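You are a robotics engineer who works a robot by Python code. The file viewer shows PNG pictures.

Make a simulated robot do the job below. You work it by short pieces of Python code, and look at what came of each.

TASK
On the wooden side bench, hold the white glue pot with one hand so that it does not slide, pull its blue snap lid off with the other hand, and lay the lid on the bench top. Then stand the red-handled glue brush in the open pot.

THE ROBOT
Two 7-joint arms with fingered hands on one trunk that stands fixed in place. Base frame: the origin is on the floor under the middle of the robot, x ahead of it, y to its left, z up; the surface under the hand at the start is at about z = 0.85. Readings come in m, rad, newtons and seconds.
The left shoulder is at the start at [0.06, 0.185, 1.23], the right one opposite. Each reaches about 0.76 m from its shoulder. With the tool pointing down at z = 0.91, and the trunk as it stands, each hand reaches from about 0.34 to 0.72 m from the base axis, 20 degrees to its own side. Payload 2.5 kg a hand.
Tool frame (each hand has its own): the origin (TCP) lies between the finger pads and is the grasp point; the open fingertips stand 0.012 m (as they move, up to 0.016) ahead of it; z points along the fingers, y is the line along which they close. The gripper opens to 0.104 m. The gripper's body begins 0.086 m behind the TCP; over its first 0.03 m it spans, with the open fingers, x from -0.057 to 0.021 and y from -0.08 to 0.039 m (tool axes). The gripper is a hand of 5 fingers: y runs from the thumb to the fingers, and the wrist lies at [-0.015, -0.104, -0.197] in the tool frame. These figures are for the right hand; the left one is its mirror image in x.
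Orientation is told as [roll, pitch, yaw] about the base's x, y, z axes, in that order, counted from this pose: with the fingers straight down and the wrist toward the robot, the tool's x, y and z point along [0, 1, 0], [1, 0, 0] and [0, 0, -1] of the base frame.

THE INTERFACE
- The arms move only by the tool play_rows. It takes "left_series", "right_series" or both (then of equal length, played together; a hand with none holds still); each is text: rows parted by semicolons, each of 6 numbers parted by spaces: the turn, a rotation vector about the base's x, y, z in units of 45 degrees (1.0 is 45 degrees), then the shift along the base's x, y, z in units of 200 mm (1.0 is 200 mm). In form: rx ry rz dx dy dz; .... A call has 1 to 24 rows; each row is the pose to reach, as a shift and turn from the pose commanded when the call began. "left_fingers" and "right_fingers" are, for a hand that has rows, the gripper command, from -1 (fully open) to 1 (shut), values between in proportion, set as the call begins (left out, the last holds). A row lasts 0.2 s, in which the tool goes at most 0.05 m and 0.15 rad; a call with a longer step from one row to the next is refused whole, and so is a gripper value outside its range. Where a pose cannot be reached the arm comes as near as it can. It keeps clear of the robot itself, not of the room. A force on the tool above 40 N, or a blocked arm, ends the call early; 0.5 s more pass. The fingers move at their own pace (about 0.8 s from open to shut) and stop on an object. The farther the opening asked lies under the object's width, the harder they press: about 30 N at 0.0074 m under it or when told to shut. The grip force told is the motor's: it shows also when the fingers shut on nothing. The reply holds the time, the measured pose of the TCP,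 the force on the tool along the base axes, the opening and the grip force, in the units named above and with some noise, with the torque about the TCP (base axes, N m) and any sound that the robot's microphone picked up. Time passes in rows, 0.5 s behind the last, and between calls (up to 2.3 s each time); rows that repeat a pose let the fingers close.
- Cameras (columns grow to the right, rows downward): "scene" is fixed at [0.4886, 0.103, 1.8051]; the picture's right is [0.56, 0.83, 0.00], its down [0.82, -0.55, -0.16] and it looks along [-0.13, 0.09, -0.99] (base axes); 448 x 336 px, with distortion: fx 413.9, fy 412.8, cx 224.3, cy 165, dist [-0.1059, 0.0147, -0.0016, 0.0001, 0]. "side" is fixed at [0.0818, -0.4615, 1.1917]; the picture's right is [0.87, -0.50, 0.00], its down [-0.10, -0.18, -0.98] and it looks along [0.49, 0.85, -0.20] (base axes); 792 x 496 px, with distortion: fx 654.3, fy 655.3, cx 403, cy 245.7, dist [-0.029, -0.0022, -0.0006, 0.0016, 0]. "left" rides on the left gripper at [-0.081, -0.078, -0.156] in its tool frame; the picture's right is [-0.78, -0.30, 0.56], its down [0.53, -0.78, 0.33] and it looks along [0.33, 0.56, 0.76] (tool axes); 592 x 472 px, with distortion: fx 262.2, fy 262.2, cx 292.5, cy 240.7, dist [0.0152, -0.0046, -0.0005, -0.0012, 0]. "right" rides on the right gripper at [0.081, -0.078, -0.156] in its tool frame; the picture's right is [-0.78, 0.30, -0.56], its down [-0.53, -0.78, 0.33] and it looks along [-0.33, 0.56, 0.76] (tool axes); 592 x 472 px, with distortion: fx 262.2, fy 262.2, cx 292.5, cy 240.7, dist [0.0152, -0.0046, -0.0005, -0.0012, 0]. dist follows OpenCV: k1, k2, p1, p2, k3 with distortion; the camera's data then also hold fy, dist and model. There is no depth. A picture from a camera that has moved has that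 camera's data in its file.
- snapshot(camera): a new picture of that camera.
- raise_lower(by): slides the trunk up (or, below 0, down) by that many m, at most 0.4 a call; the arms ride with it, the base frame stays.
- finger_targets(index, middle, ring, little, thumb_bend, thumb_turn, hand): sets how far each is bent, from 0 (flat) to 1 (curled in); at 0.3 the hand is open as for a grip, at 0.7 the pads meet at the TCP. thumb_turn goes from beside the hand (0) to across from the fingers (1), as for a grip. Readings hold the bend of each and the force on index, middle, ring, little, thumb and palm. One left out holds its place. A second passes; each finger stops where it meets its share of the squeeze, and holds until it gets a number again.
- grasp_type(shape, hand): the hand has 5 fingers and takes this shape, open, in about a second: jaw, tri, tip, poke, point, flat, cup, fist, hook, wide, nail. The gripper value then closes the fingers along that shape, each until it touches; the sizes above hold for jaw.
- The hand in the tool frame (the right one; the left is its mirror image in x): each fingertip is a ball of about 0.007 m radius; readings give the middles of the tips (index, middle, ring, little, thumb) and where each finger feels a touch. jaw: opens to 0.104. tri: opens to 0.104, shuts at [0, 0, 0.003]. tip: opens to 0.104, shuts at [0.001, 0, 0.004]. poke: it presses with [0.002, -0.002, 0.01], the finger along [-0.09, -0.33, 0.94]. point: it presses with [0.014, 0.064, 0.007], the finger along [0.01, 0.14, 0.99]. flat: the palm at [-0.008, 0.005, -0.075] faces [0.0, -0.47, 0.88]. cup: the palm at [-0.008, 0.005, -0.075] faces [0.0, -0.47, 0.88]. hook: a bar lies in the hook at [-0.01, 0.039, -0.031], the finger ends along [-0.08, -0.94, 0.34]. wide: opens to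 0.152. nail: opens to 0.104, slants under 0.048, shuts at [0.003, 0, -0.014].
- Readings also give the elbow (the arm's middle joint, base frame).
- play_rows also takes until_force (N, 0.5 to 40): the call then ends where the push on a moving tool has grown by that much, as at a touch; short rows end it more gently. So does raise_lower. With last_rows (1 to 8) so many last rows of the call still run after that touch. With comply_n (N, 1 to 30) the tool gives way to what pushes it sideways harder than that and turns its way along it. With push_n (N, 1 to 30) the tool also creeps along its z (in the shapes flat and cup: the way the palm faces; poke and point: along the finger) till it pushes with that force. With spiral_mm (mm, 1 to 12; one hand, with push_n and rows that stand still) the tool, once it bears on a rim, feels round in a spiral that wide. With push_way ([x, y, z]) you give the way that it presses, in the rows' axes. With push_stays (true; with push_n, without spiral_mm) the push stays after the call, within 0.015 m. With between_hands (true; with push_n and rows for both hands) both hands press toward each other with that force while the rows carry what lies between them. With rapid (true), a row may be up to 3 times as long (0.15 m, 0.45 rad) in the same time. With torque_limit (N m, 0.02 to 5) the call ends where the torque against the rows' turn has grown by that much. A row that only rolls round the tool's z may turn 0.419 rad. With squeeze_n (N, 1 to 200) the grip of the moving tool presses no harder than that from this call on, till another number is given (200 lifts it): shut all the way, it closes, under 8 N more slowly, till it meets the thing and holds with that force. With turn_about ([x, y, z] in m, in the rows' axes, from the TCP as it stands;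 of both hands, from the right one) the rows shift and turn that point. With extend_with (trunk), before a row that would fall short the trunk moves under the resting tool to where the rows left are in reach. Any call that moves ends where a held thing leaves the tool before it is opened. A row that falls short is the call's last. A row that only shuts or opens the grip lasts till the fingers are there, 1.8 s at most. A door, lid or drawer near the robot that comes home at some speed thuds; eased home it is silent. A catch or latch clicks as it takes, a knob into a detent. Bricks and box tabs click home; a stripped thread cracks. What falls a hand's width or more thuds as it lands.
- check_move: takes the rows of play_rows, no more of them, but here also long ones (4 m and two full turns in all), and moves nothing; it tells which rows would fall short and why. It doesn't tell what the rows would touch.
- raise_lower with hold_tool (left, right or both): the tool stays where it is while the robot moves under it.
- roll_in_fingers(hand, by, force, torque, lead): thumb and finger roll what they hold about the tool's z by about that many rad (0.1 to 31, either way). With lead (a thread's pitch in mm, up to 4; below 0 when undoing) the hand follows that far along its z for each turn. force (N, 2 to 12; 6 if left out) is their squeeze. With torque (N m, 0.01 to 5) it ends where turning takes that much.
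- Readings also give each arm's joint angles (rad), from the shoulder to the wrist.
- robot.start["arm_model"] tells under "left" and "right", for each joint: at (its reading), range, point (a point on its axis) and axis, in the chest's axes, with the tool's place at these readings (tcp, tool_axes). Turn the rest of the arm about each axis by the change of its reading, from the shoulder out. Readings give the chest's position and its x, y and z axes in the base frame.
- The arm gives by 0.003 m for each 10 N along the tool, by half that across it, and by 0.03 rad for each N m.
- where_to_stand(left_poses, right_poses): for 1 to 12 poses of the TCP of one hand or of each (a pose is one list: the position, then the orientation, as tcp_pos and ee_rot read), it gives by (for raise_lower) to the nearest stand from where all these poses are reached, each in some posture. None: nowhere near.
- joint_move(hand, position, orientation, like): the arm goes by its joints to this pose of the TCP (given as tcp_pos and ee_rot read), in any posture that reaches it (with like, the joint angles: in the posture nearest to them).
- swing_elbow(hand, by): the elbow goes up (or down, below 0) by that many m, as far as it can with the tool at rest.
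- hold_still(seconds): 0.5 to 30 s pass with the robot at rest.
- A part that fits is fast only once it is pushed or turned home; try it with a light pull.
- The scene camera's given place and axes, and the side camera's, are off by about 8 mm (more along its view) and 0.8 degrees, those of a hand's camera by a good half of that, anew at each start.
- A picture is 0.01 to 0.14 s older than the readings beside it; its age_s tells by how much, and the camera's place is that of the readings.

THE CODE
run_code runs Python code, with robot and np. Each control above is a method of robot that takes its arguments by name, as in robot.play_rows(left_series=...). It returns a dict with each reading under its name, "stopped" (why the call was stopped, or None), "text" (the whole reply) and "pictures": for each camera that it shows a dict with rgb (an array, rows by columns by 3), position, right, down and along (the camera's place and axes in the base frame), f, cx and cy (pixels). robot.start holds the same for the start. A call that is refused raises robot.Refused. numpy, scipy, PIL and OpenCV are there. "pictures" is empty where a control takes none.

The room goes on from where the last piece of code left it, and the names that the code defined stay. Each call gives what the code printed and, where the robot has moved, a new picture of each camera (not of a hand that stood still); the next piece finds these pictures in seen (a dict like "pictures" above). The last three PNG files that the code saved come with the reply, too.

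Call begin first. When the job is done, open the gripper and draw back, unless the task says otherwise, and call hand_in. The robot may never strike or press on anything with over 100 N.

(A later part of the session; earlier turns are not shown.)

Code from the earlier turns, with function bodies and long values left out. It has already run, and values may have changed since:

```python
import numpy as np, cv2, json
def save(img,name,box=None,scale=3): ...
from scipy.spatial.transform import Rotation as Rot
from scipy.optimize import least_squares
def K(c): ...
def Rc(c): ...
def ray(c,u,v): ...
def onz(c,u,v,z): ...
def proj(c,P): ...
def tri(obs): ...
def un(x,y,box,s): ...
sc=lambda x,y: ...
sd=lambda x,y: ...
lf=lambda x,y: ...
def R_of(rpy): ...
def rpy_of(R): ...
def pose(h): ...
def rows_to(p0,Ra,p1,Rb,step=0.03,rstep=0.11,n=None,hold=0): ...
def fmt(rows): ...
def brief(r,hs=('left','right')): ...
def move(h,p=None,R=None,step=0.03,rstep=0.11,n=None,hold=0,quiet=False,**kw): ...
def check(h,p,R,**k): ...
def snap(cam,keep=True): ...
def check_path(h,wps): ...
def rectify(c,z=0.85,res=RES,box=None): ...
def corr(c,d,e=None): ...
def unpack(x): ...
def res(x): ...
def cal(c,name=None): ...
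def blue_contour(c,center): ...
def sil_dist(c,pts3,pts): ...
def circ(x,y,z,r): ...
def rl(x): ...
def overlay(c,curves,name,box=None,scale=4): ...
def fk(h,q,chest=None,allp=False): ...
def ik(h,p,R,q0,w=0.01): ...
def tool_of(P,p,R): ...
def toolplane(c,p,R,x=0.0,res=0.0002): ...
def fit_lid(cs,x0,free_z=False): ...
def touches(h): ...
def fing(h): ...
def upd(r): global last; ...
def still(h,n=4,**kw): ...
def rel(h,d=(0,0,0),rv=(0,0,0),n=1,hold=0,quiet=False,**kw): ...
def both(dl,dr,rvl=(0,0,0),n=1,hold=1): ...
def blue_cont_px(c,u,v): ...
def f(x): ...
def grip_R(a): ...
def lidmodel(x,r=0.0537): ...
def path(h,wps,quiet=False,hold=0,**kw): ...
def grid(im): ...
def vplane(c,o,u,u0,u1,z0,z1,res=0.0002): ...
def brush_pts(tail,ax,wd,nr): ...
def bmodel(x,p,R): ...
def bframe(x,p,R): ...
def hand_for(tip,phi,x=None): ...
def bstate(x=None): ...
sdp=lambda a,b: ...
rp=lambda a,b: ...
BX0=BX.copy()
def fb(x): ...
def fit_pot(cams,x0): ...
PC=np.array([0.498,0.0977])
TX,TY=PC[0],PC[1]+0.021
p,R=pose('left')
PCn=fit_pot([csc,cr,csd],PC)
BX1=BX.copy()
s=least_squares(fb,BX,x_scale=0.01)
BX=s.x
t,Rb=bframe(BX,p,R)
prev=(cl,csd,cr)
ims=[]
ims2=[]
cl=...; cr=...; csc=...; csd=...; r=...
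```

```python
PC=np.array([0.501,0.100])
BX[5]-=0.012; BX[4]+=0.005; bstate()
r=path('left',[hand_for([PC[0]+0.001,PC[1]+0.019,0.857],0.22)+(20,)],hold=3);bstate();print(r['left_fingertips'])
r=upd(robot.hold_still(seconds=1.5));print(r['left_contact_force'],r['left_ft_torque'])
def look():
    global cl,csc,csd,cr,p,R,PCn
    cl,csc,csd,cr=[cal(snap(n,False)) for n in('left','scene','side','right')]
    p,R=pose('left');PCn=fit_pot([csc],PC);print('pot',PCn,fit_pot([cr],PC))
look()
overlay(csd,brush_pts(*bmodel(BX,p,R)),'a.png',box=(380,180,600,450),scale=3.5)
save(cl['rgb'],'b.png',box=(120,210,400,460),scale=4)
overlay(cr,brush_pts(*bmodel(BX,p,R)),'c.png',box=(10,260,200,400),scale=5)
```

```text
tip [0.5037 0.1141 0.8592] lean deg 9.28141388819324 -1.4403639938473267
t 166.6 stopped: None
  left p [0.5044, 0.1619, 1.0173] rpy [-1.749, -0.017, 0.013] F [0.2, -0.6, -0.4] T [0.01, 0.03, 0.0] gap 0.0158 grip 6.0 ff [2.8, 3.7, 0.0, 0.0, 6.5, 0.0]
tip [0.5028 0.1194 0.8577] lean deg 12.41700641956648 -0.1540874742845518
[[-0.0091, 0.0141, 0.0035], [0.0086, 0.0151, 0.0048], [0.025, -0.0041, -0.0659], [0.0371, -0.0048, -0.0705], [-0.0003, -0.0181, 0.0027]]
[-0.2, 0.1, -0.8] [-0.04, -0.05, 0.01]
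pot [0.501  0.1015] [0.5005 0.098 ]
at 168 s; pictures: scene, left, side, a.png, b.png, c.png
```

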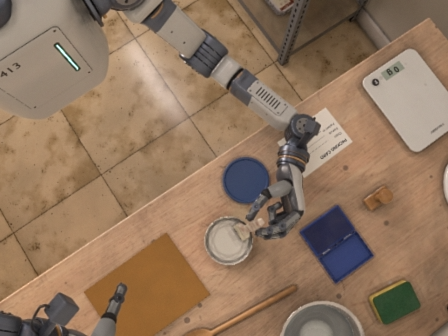

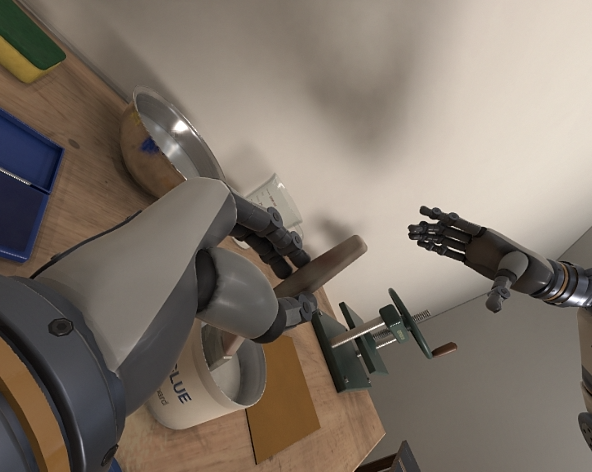

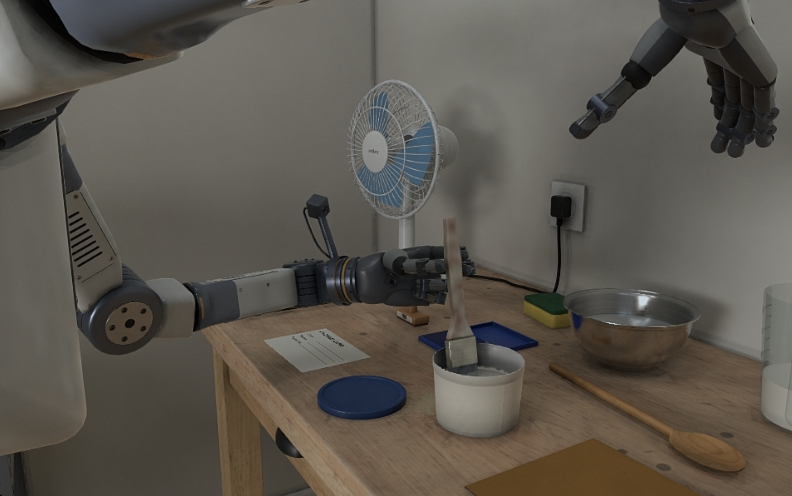

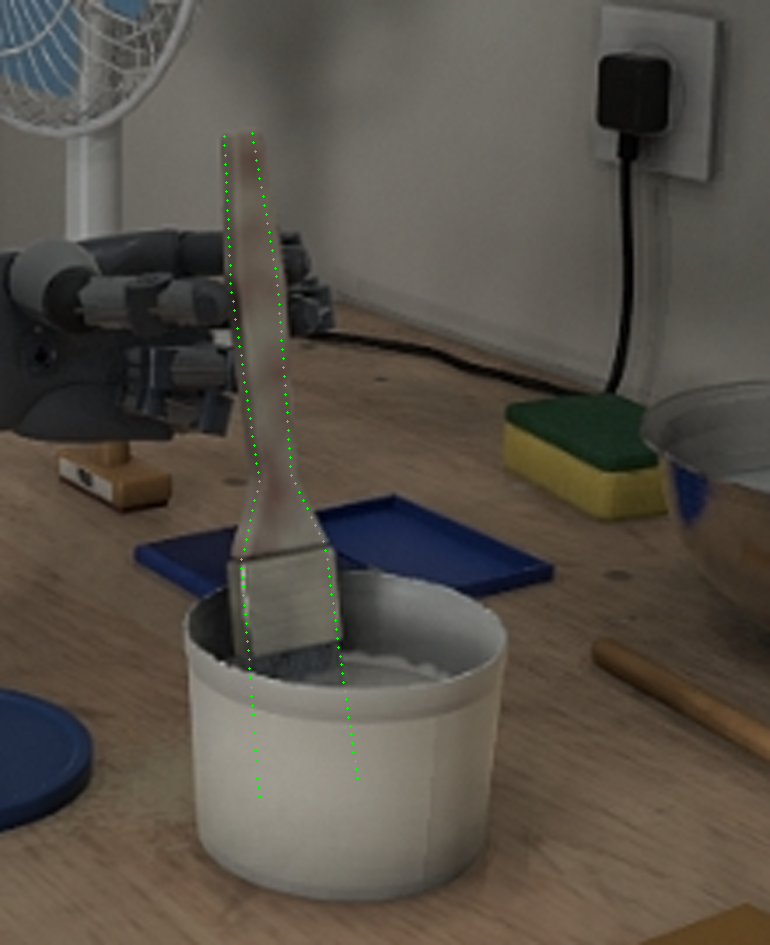

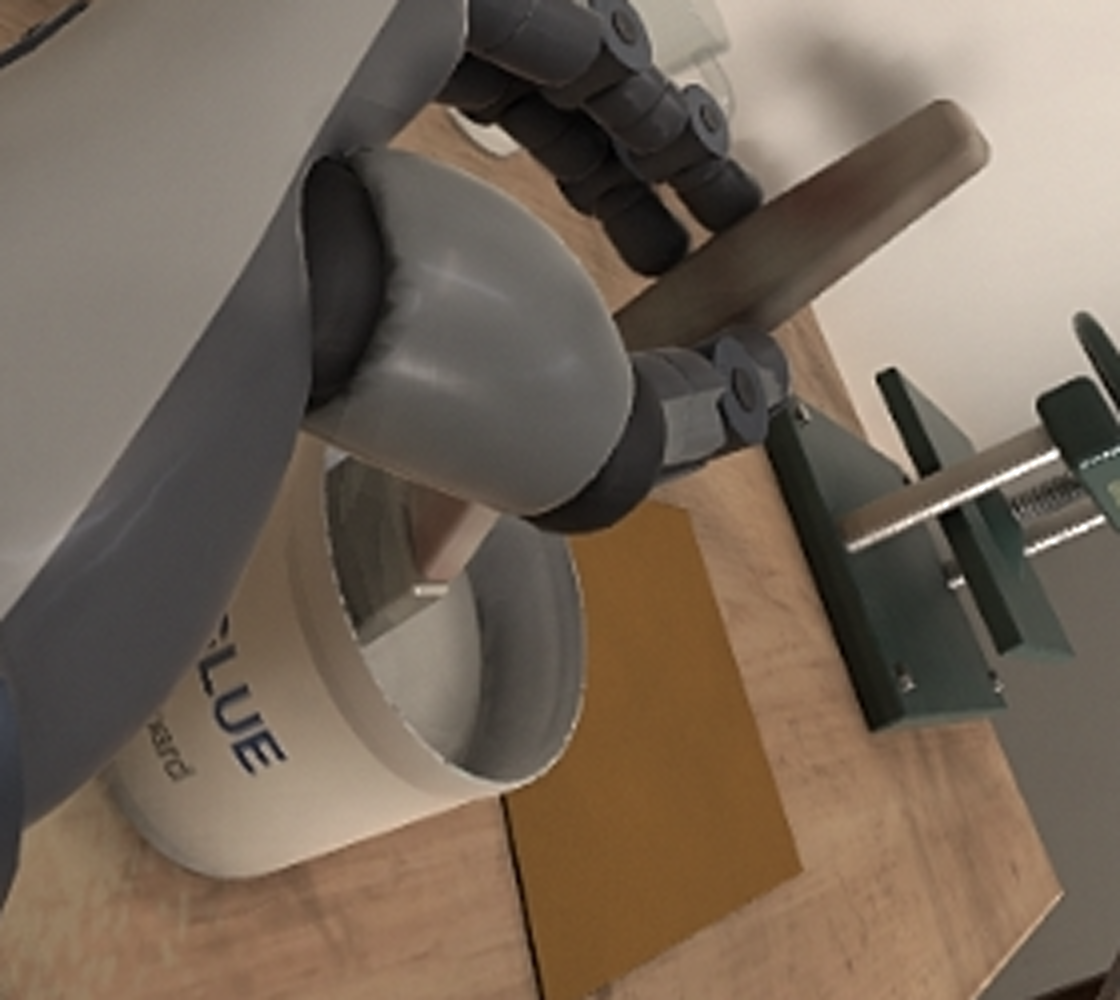

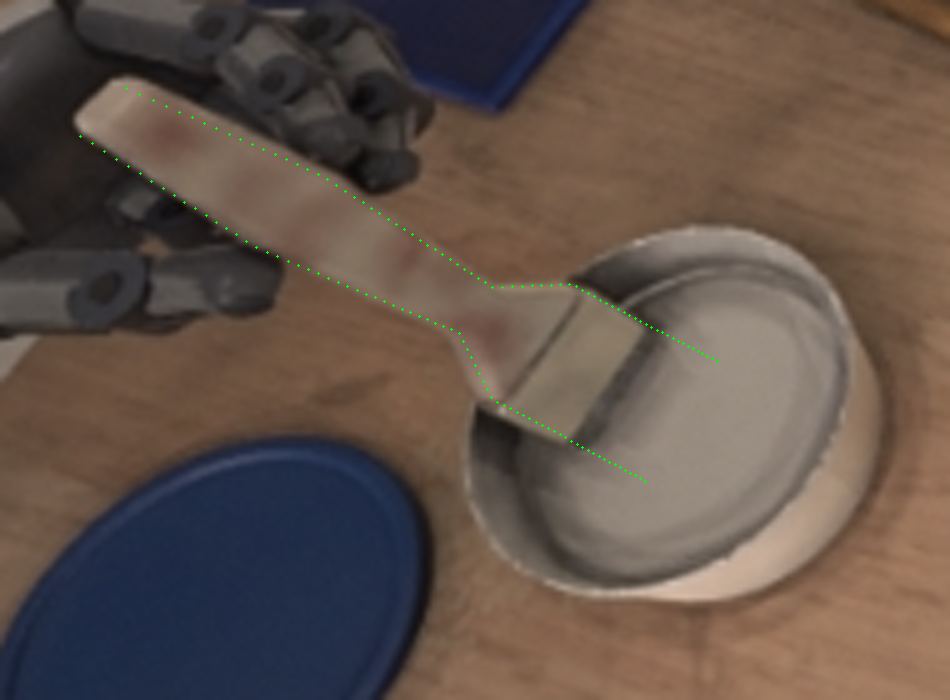

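```python
r=move('left',*hand_for([PC[0]+0.0015,PC[1]+0.0215,0.8558],0.235),n=10,until_force=1.5);bstate();print(r['left_fingertips'])
r=upd(robot.hold_still(seconds=1.5));print(r['left_contact_force'],r['left_ft_torque'])
look()
overlay(csd,brush_pts(*bmodel(BX,p,R)),'a.png',box=(380,180,600,450),scale=3.5)
save(cl['rgb'],'b.png',box=(120,210,400,460),scale=4)
overlay(cr,brush_pts(*bmodel(BX,p,R)),'c.png',box=(10,260,200,400),scale=5)
```

```text
t 170.4 stopped: None
  left p [0.504, 0.1682, 1.0138] rpy [-1.77, -0.013, 0.006] F [0.4, 0.3, -0.1] T [-0.01, 0.02, 0.01] gap 0.0155 grip 5.8 ff [3.4, 3.1, 0.0, 0.0, 6.6, 0.0]
tip [0.5015 0.1224 0.8551] lean deg 13.622217127981495 0.15246398948765835
[[-0.0091, 0.0141, 0.0035], [0.0086, 0.0151, 0.0048], [0.025, -0.0041, -0.0659], [0.0371, -0.0048, -0.0705], [-0.0002, -0.0182, 0.0029]]
[0.2, 0.3, -0.5] [0.02, 0.01, 0.01]
pot [0.501 0.101] [0.5    0.0975]
at 172 s; pictures: scene, left, side, a.png, b.png, c.png
```

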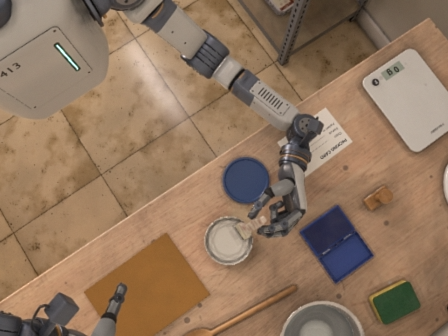

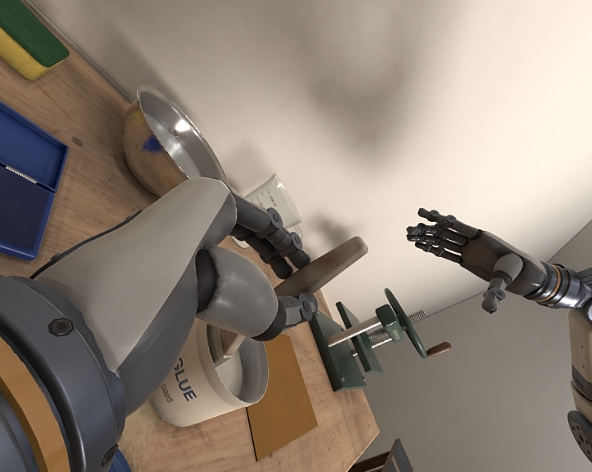

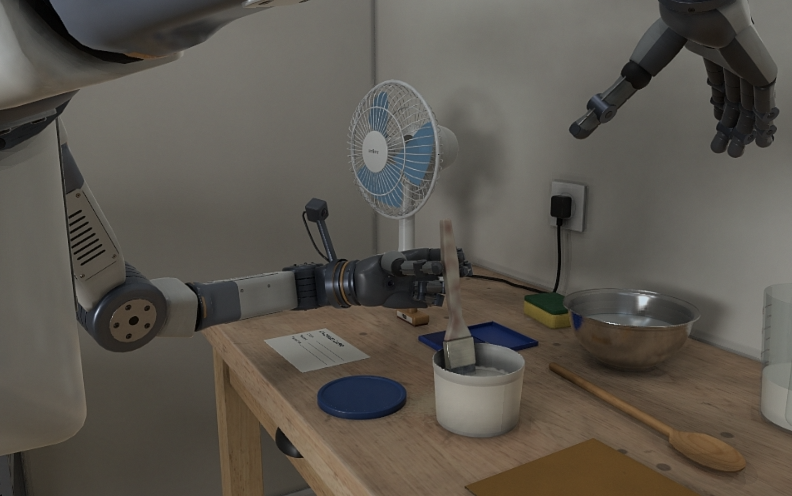

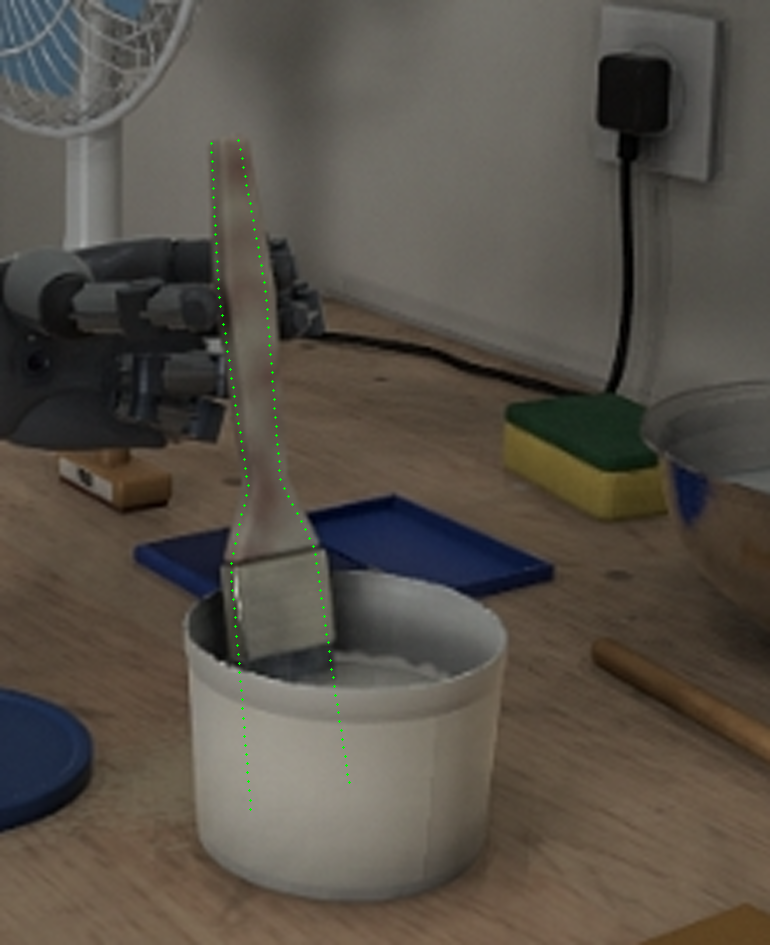

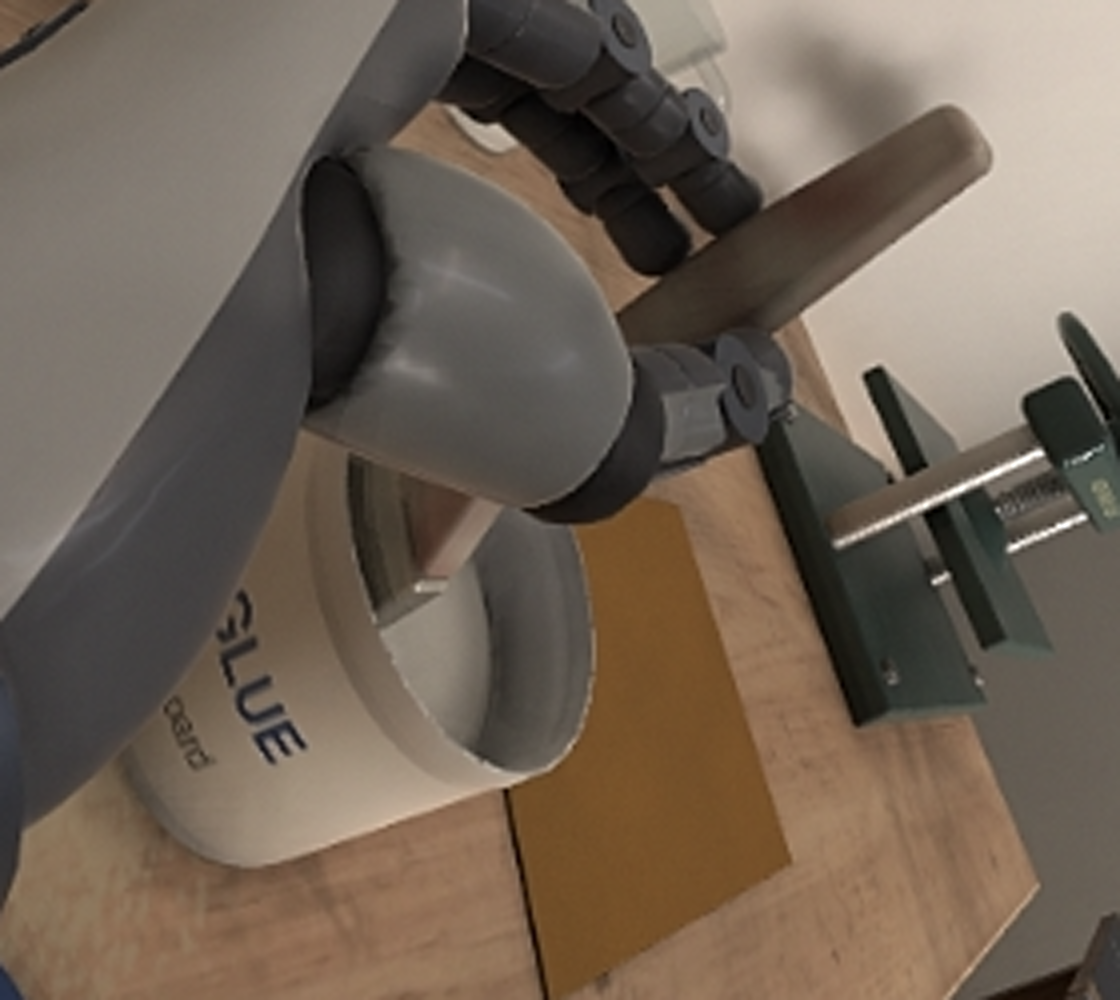

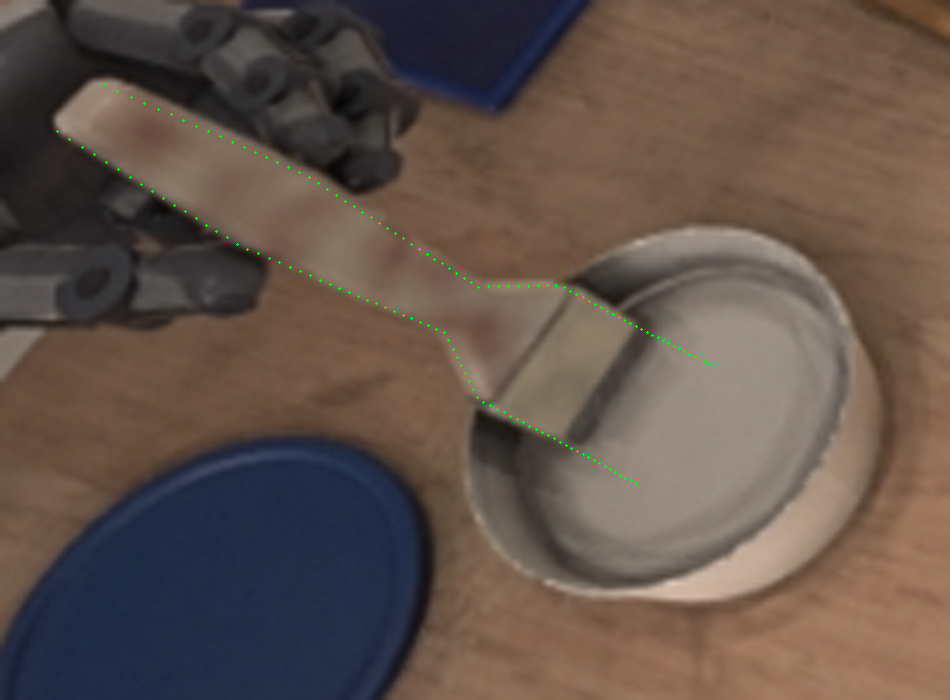

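```python
ims=[csd['rgb'][205:445,415:535]]
r=still('left',3,left_fingers=0.48);print(r.get('heard'),r['left_fingertips'],r.get('left_touch'))
ims.append(snap('side',False)['rgb'][205:445,415:535])
for d in(1.5,4):
    r=upd(robot.hold_still(seconds=d));print(r['left_finger forces'],r.get('left_touch'),r.get('heard'))
    ims.append(snap('side',False)['rgb'][205:445,415:535])
save(np.hstack(ims),'a.png',scale=3.2)
look()
save(cl['rgb'],'b.png',box=(120,210,400,460),scale=4)
overlay(cr,brush_pts(*bmodel(BX,p,R)),'c.png',box=(0,250,200,400),scale=5)
```

```text
t 173.6 stopped: None
  left p [0.504, 0.1683, 1.014] rpy [-1.77, -0.013, 0.006] F [-0.9, 0.7, 0.6] T [-0.01, 0.01, 0.02] gap 0.0265 grip 0.0 ff [0.0, 0.1, 0.2, 0.0, 0.0, 0.1]
None [[-0.0082, 0.0207, 0.0033], [0.008, 0.0206, 0.0035], [0.025, -0.0077, -0.0558], [0.0357, -0.0079, -0.0621], [-0.0002, -0.0211, 0.0028]] None
[0.0, 0.0, 0.3, 0.0, 0.0, 0.1] None None
[0.1, 0.0, 0.1, 0.0, 0.0, 0.0] None None
pot [0.5015 0.0985] [0.501  0.0955]
at 179 s; pictures: scene, left, side, a.png, b.png, c.png
```

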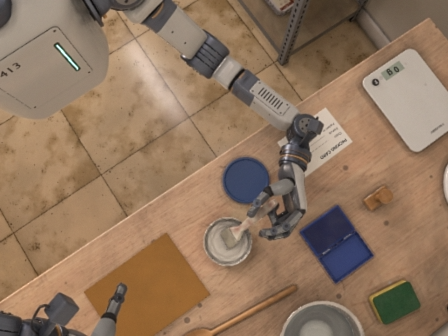

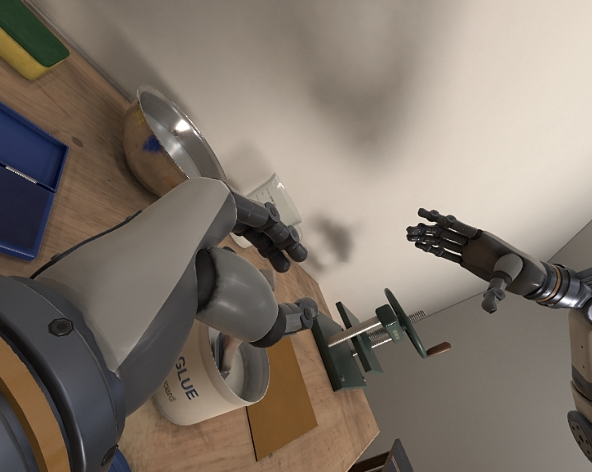

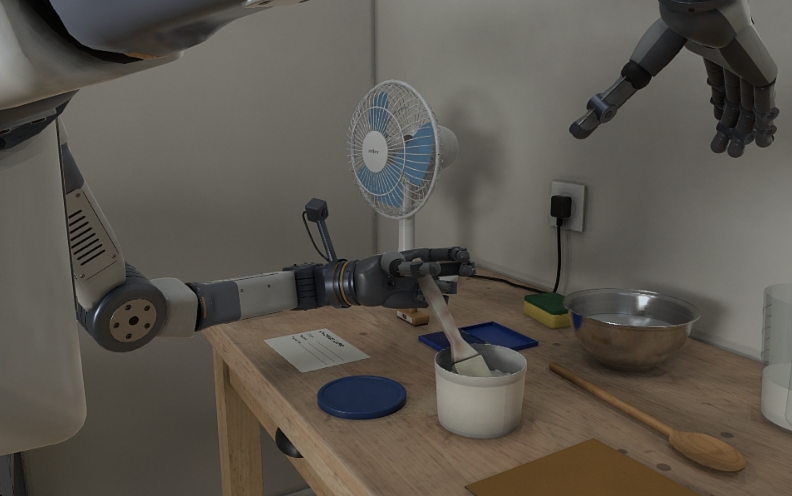

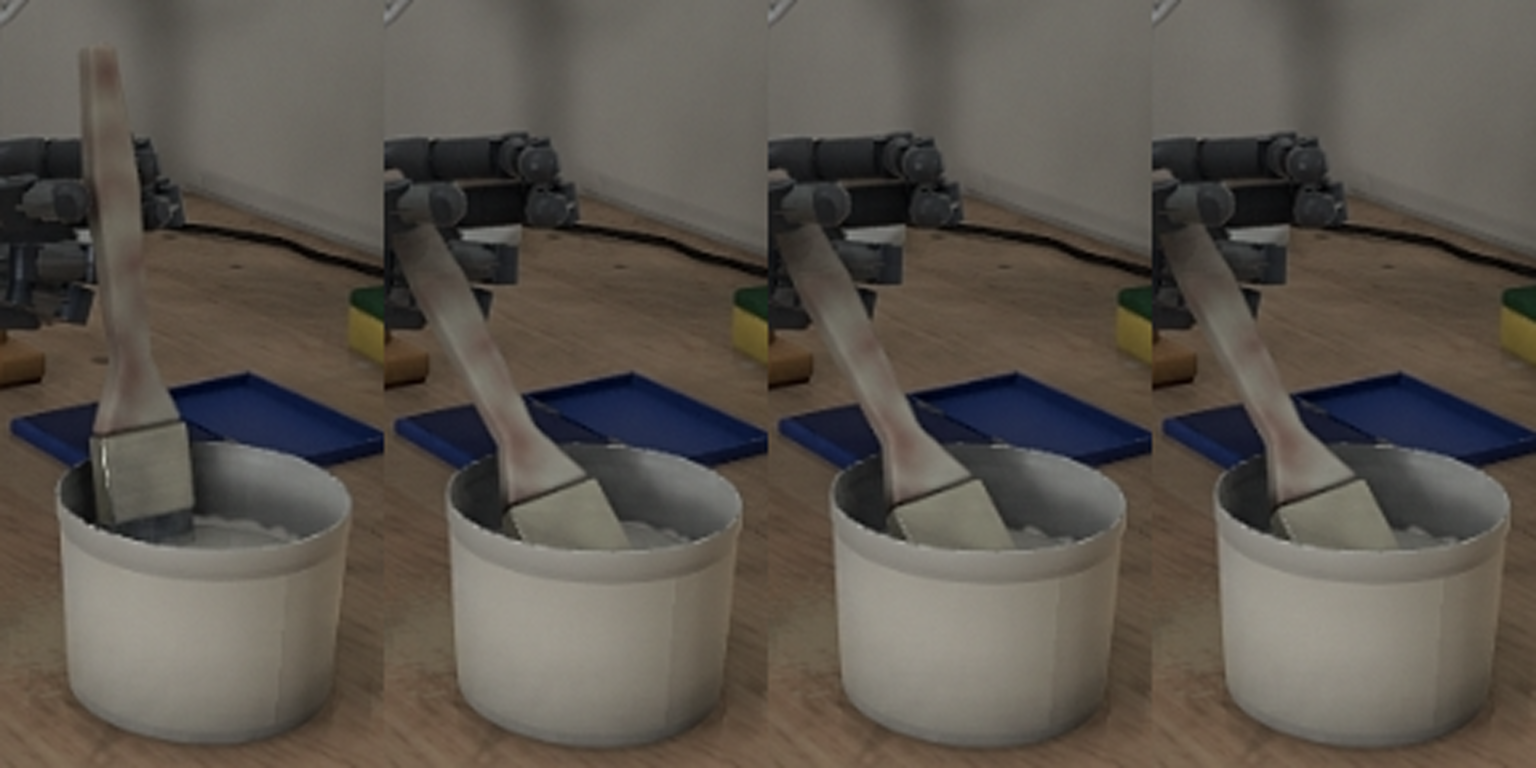

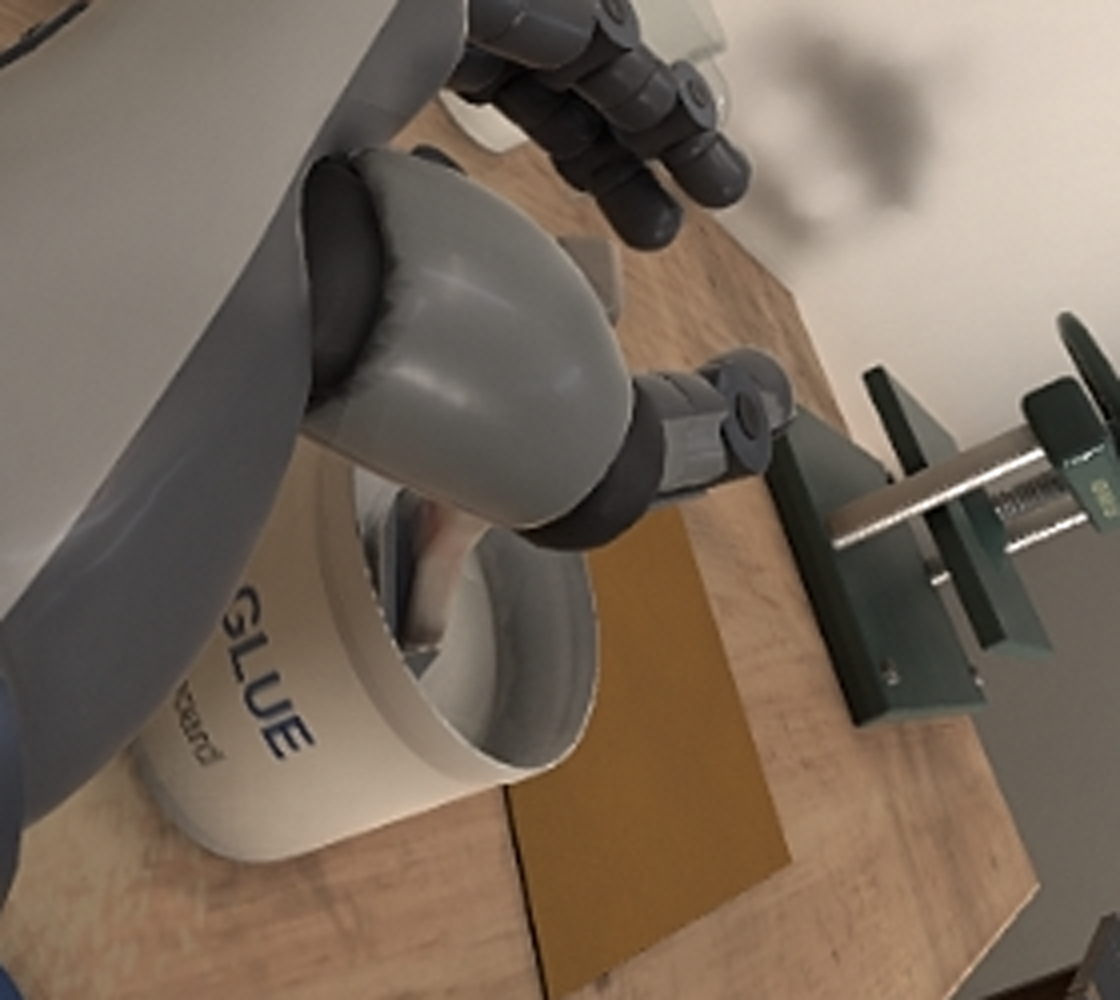

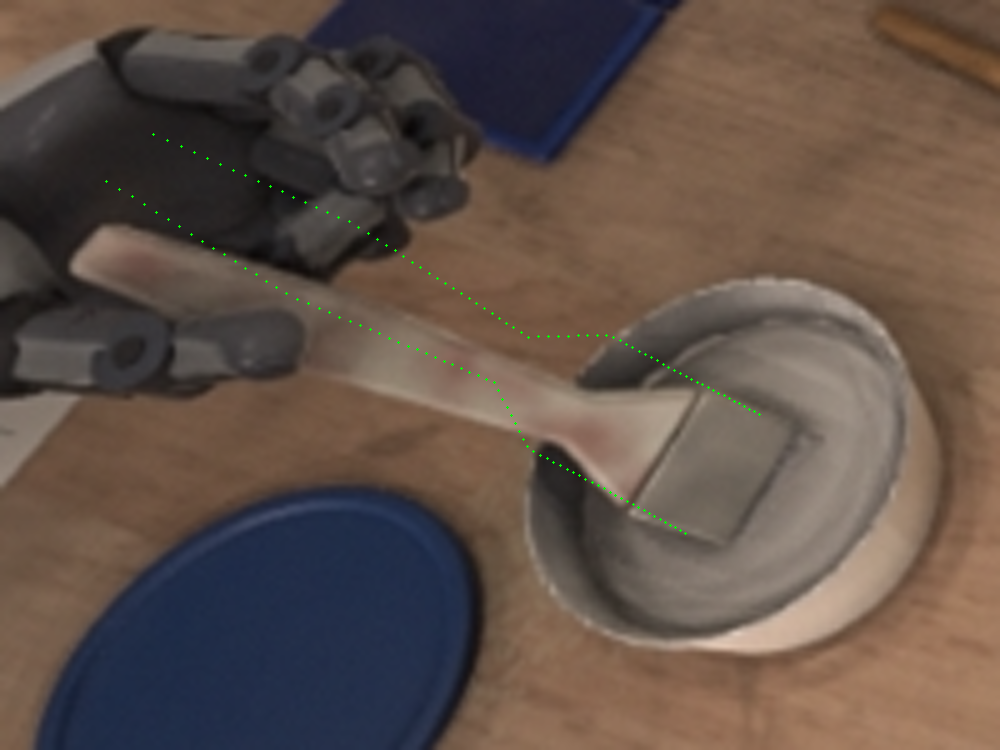

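```python
save(csd['rgb'],'a.png',box=(390,240,540,400),scale=6)
save(csc['rgb'],'b.png',box=(195,180,310,275),scale=9)
```

```text
at 179 s; pictures: a.png, b.png
```

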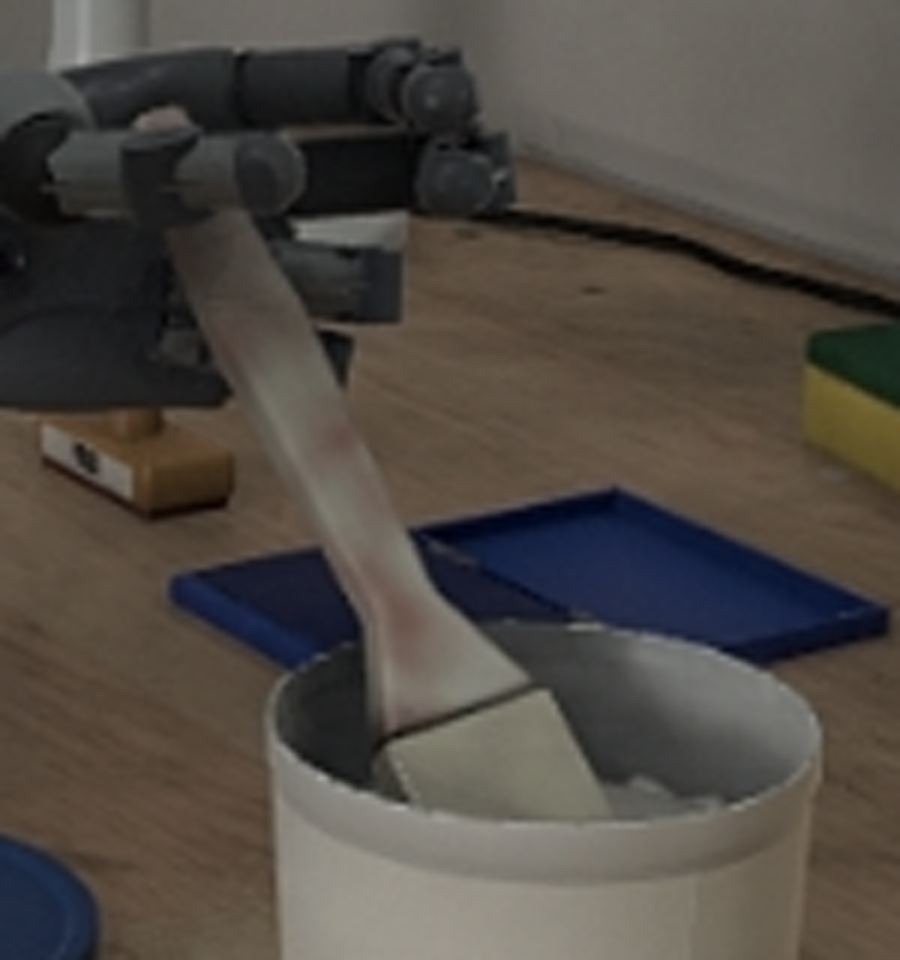

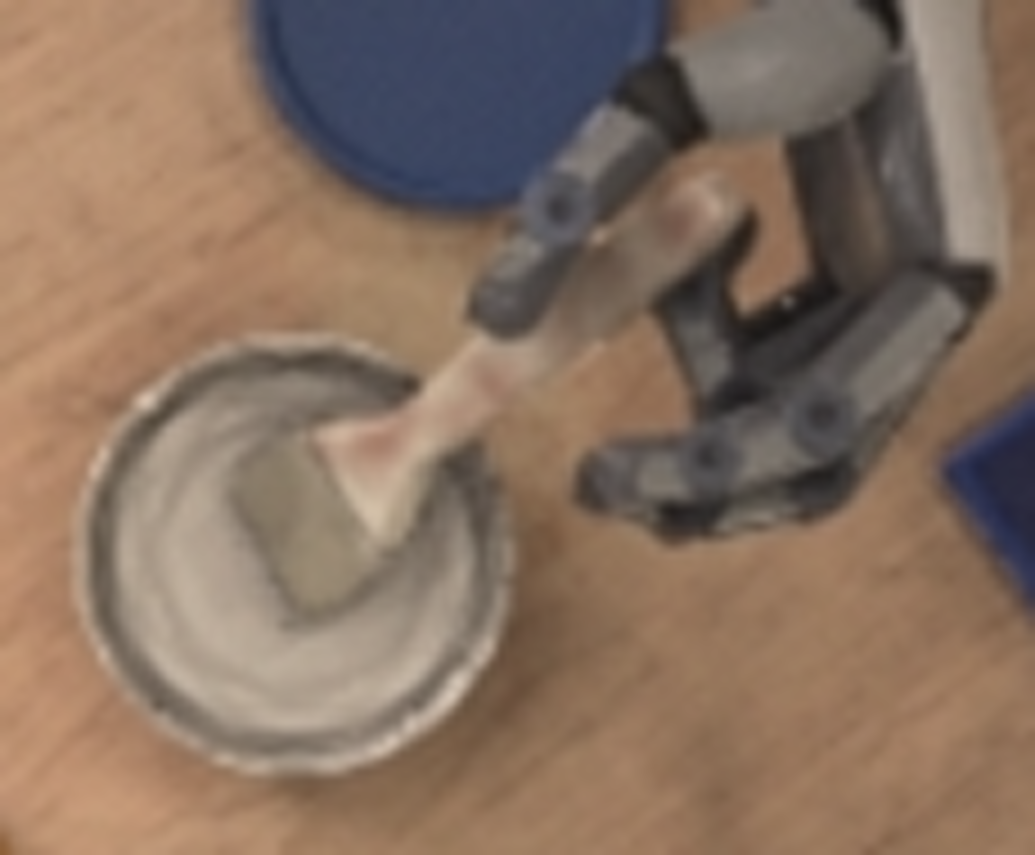

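```python
sdp=lambda a,b:un(a,b,(390,240),6); rp=lambda a,b:un(a,b,(0,250),5); scp=lambda a,b:un(a,b,(195,180),9)
O=[(csd,[0,0,0],sdp(162,118)),(csd,[.139,-.018,.006],sdp(392,745)),(csd,[.139,.018,.006],sdp(545,688)),
   (cr,[0,0,0],rp(92,252)),(cr,[.139,-.018,.006],rp(640,513)),(cr,[.139,.018,.006],rp(707,387)),(cr,[.171,-.018,.006],rp(726,543)),(cr,[.171,.018,.006],rp(795,422)),
   (csc,[0,0,0],scp(725,192)),(csc,[.139,-.018,.006],scp(305,432)),(csc,[.139,.018,.006],scp(385,555))]
def wframe(x): return x[:3],Rot.from_rotvec(x[3:]).as_matrix()
def fw(x):
    t,Rb=wframe(x); return np.concatenate([proj(c,t+Rb@np.array(q))[0]-uv for c,q,uv in O])
ax=np.array([0,-.68,-.73]);Rb0=np.c_[ax,[1,0,0],np.cross(ax,[1,0,0])]
s=least_squares(fw,np.r_[0.49,0.21,1.01,Rot.from_matrix(Rb0).as_rotvec()],x_scale=0.01);t,Rb=wframe(s.x);print(np.round(s.fun,1))
def report(t,Rb,pc):
    tip=t+Rb[:,0]*0.218;print('tail',t,'tip',tip,'lean',np.degrees(np.arccos(-Rb[2,0])),'tip radial',np.linalg.norm(tip[:2]-pc))
    sr=(0.9235-t[2]+0.005*Rb[2,2])/Rb[2,0];q=t+Rb[:,0]*sr-0.005*Rb[:,2];print('underside at rim height: from tip',0.218-sr,'radial',np.linalg.norm(q[:2]-pc));print(Rb)
report(t,Rb,np.array([0.5012,0.097]))
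print('tail in tool',R.T@(t-p),'axis in tool',R.T@Rb[:,0]);fing('left')
```

```text
[-0.8  0.7 -0.2 -0.2  0.3  0.6 -0.1 -1.  -2.2 -0.7 -0.9 -0.2  1.1 -0.3  0.4  0.1 -1.7  0.9 -0.9  0.3 -0.3  0.7]
tail [0.4891 0.2147 1.0129] tip [0.5034 0.0645 0.8555] lean 43.768216640320404 tip radial 0.03254044144875065
underside at rim height: from tip 0.09892374817791878 radial 0.03947849906064036
[[ 0.0655  0.9955 -0.0682]
 [-0.6886 -0.0044 -0.7251]
 [-0.7221  0.0945  0.6853]]
tail in tool [-0.0083 -0.0146 -0.0457] axis in tool [0.8449 0.052  0.5323]
left bend [0.59, 0.59, 0.95, 0.96, 0.59, 1.0] ff [0.1, 0.0, 0.1, 0.0, 0.0, 0.0] grip 0.0
 tips [[0.5246, 0.1668, 1.023], [0.5247, 0.1634, 1.0071], [0.4964, 0.2172, 0.9787], [0.4964, 0.2221, 0.9666], [0.4829, 0.1655, 1.0145]]
at 179 s; pictures: none, as the robot has not moved
```

```python
ims=[csd['rgb'][235:445,395:535]]
for i in range(3):
    r=rel('left',(0,0.006,-0.004),n=6,hold=2,quiet=True);print(r['left_tcp_pos'],r['left_finger forces'],r['stopped'])
    ims.append(snap('side',False)['rgb'][235:445,395:535])
save(np.hstack(ims),'a.png',scale=3)
look()
save(cr['rgb'],'b.png',box=(0,250,200,400),scale=5)
save(csc['rgb'],'c.png',box=(195,180,310,275),scale=8)
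```

```text
[0.5043, 0.1723, 1.0103] [0.1, 0.1, 0.1, 0.0, 0.0, 0.0] None
[0.5036, 0.1805, 1.0063] [0.0, 0.0, 0.0, 0.1, 0.1, 0.0] None
[0.5035, 0.1856, 1.0025] [0.0, 0.1, 0.0, 0.1, 0.0, 0.1] None
pot [0.5015 0.0985] [0.501 0.095]
at 184 s; pictures: scene, left, side, a.png, b.png, c.png
```

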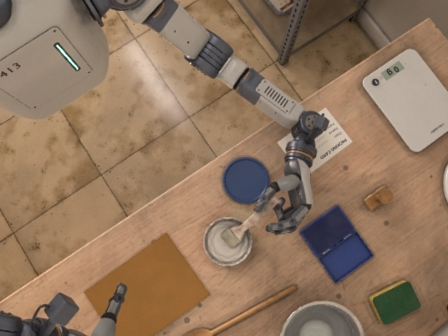

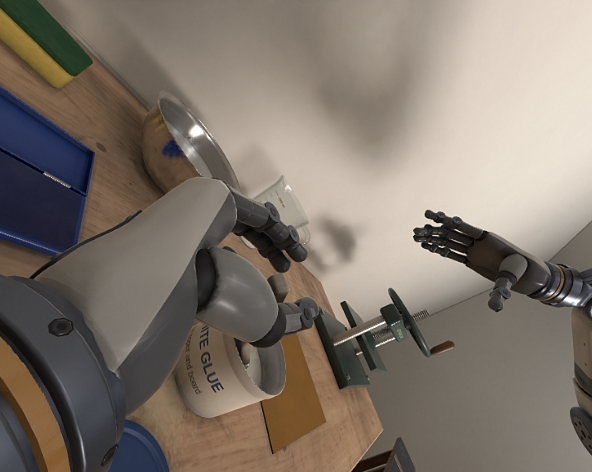

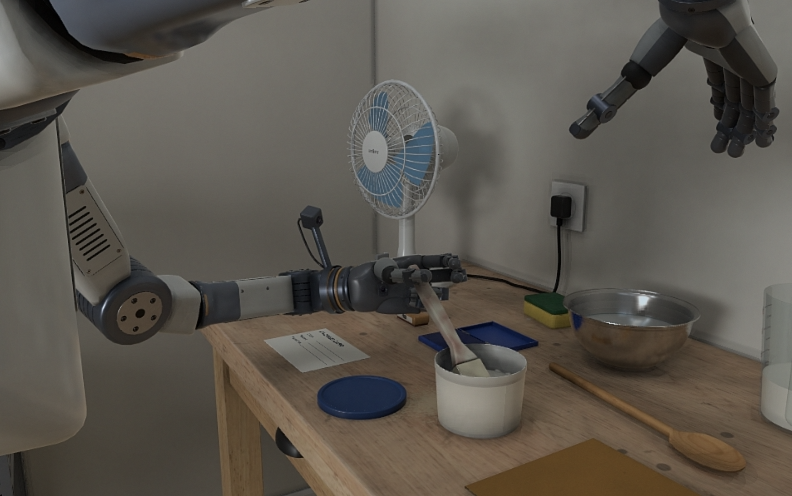

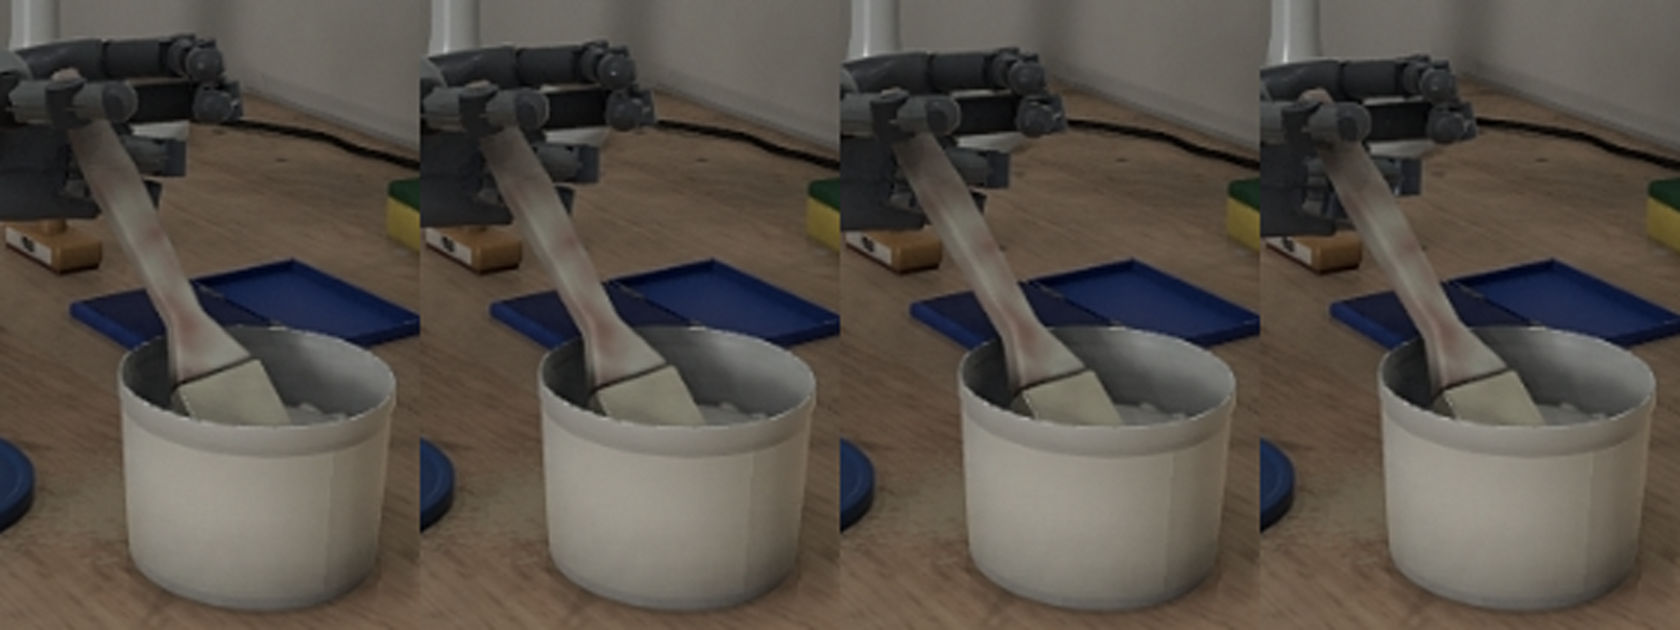

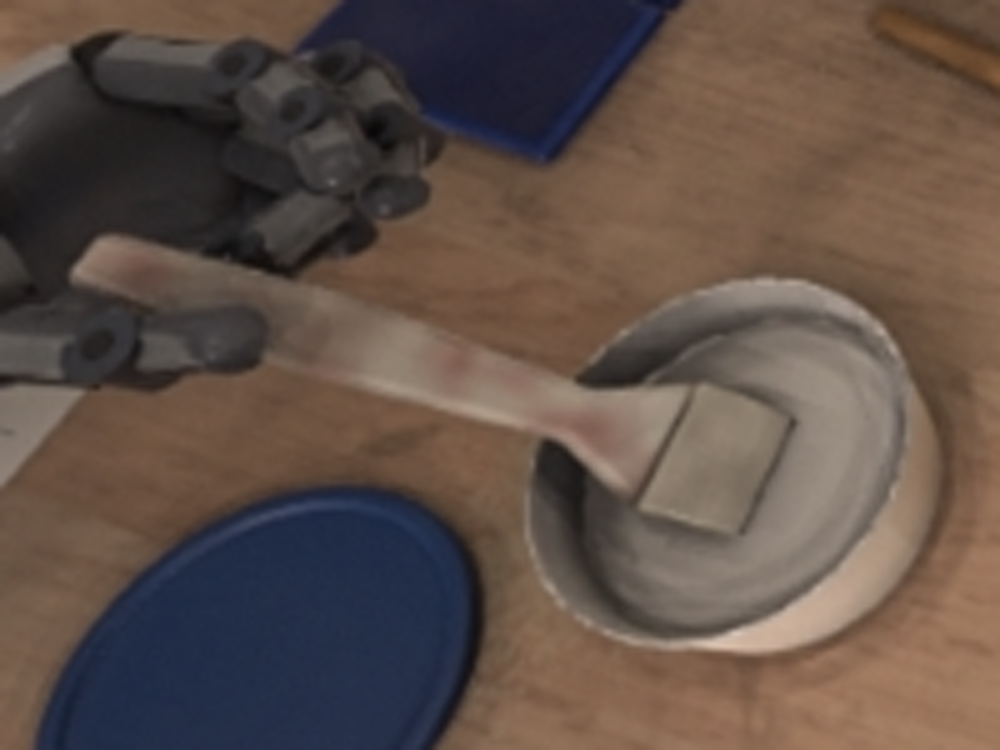

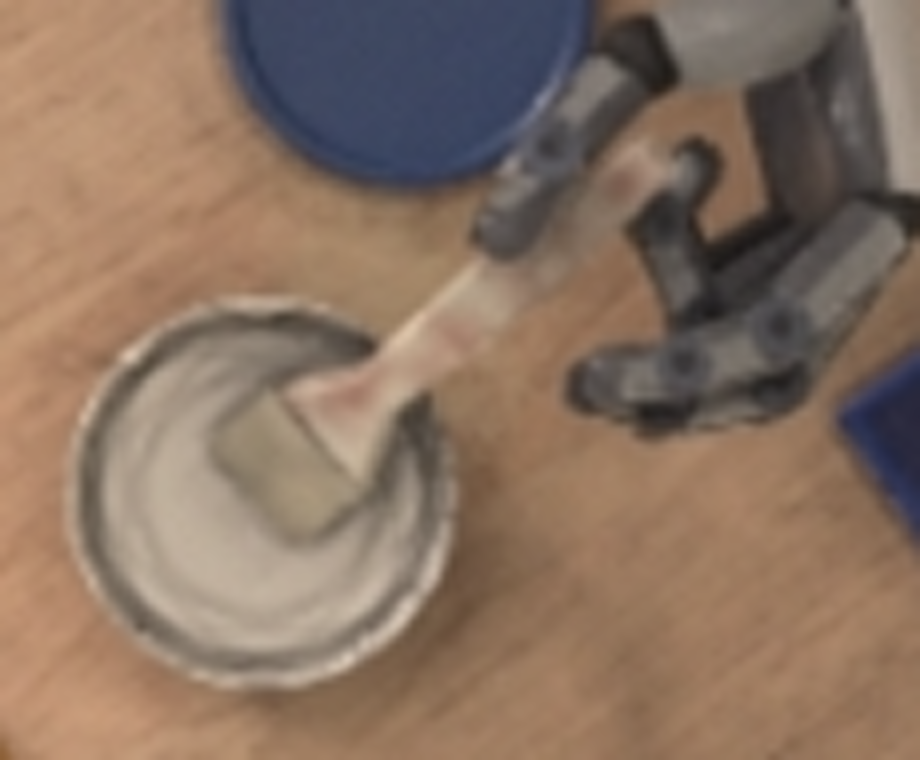

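```python
r=rel('left',(0,0.004,0),n=2,hold=0,quiet=True)
r=still('left',4,left_fingers=-0.4);print(r['left_fingertips'])
ims=[snap('side',False)['rgb'][235:445,395:535]]
r=rel('left',(0.0,0.03,0.0),n=8,quiet=True);print(r['left_tcp_pos'],r['left_finger forces'],r['stopped'])
ims.append(snap('side',False)['rgb'][235:445,395:535])
r=rel('left',(0.0,0.06,0.02),n=8,hold=1,quiet=True);print(r['left_tcp_pos'],r['left_finger forces'],r['stopped'],r.get('heard'))
ims.append(snap('side',False)['rgb'][235:445,395:535])
save(np.hstack(ims),'a.png',scale=3.5)
```

```text
t 186.6 stopped: None
  left p [0.5038, 0.1887, 1.002] rpy [-1.771, -0.014, 0.005] F [-0.4, -0.6, 0.2] T [0.01, 0.05, 0.02] gap 0.0712 grip 0.1 ff [0.1, 0.0, 0.1, 0.0, 0.0, 0.0]
[[-0.009, 0.0431, 0.0041], [0.0085, 0.044, 0.003], [0.0248, -0.0078, -0.0549], [0.0357, -0.0079, -0.0621], [-0.0002, -0.0438, 0.0033]]
[0.5038, 0.2192, 1.002] [0.0, 0.0, 0.0, 0.1, 0.1, 0.1] None
[0.5044, 0.2794, 1.0207] [0.0, 0.1, 0.0, 0.0, 0.0, 0.0] None None
at 191 s; pictures: scene, left, side, a.png
```

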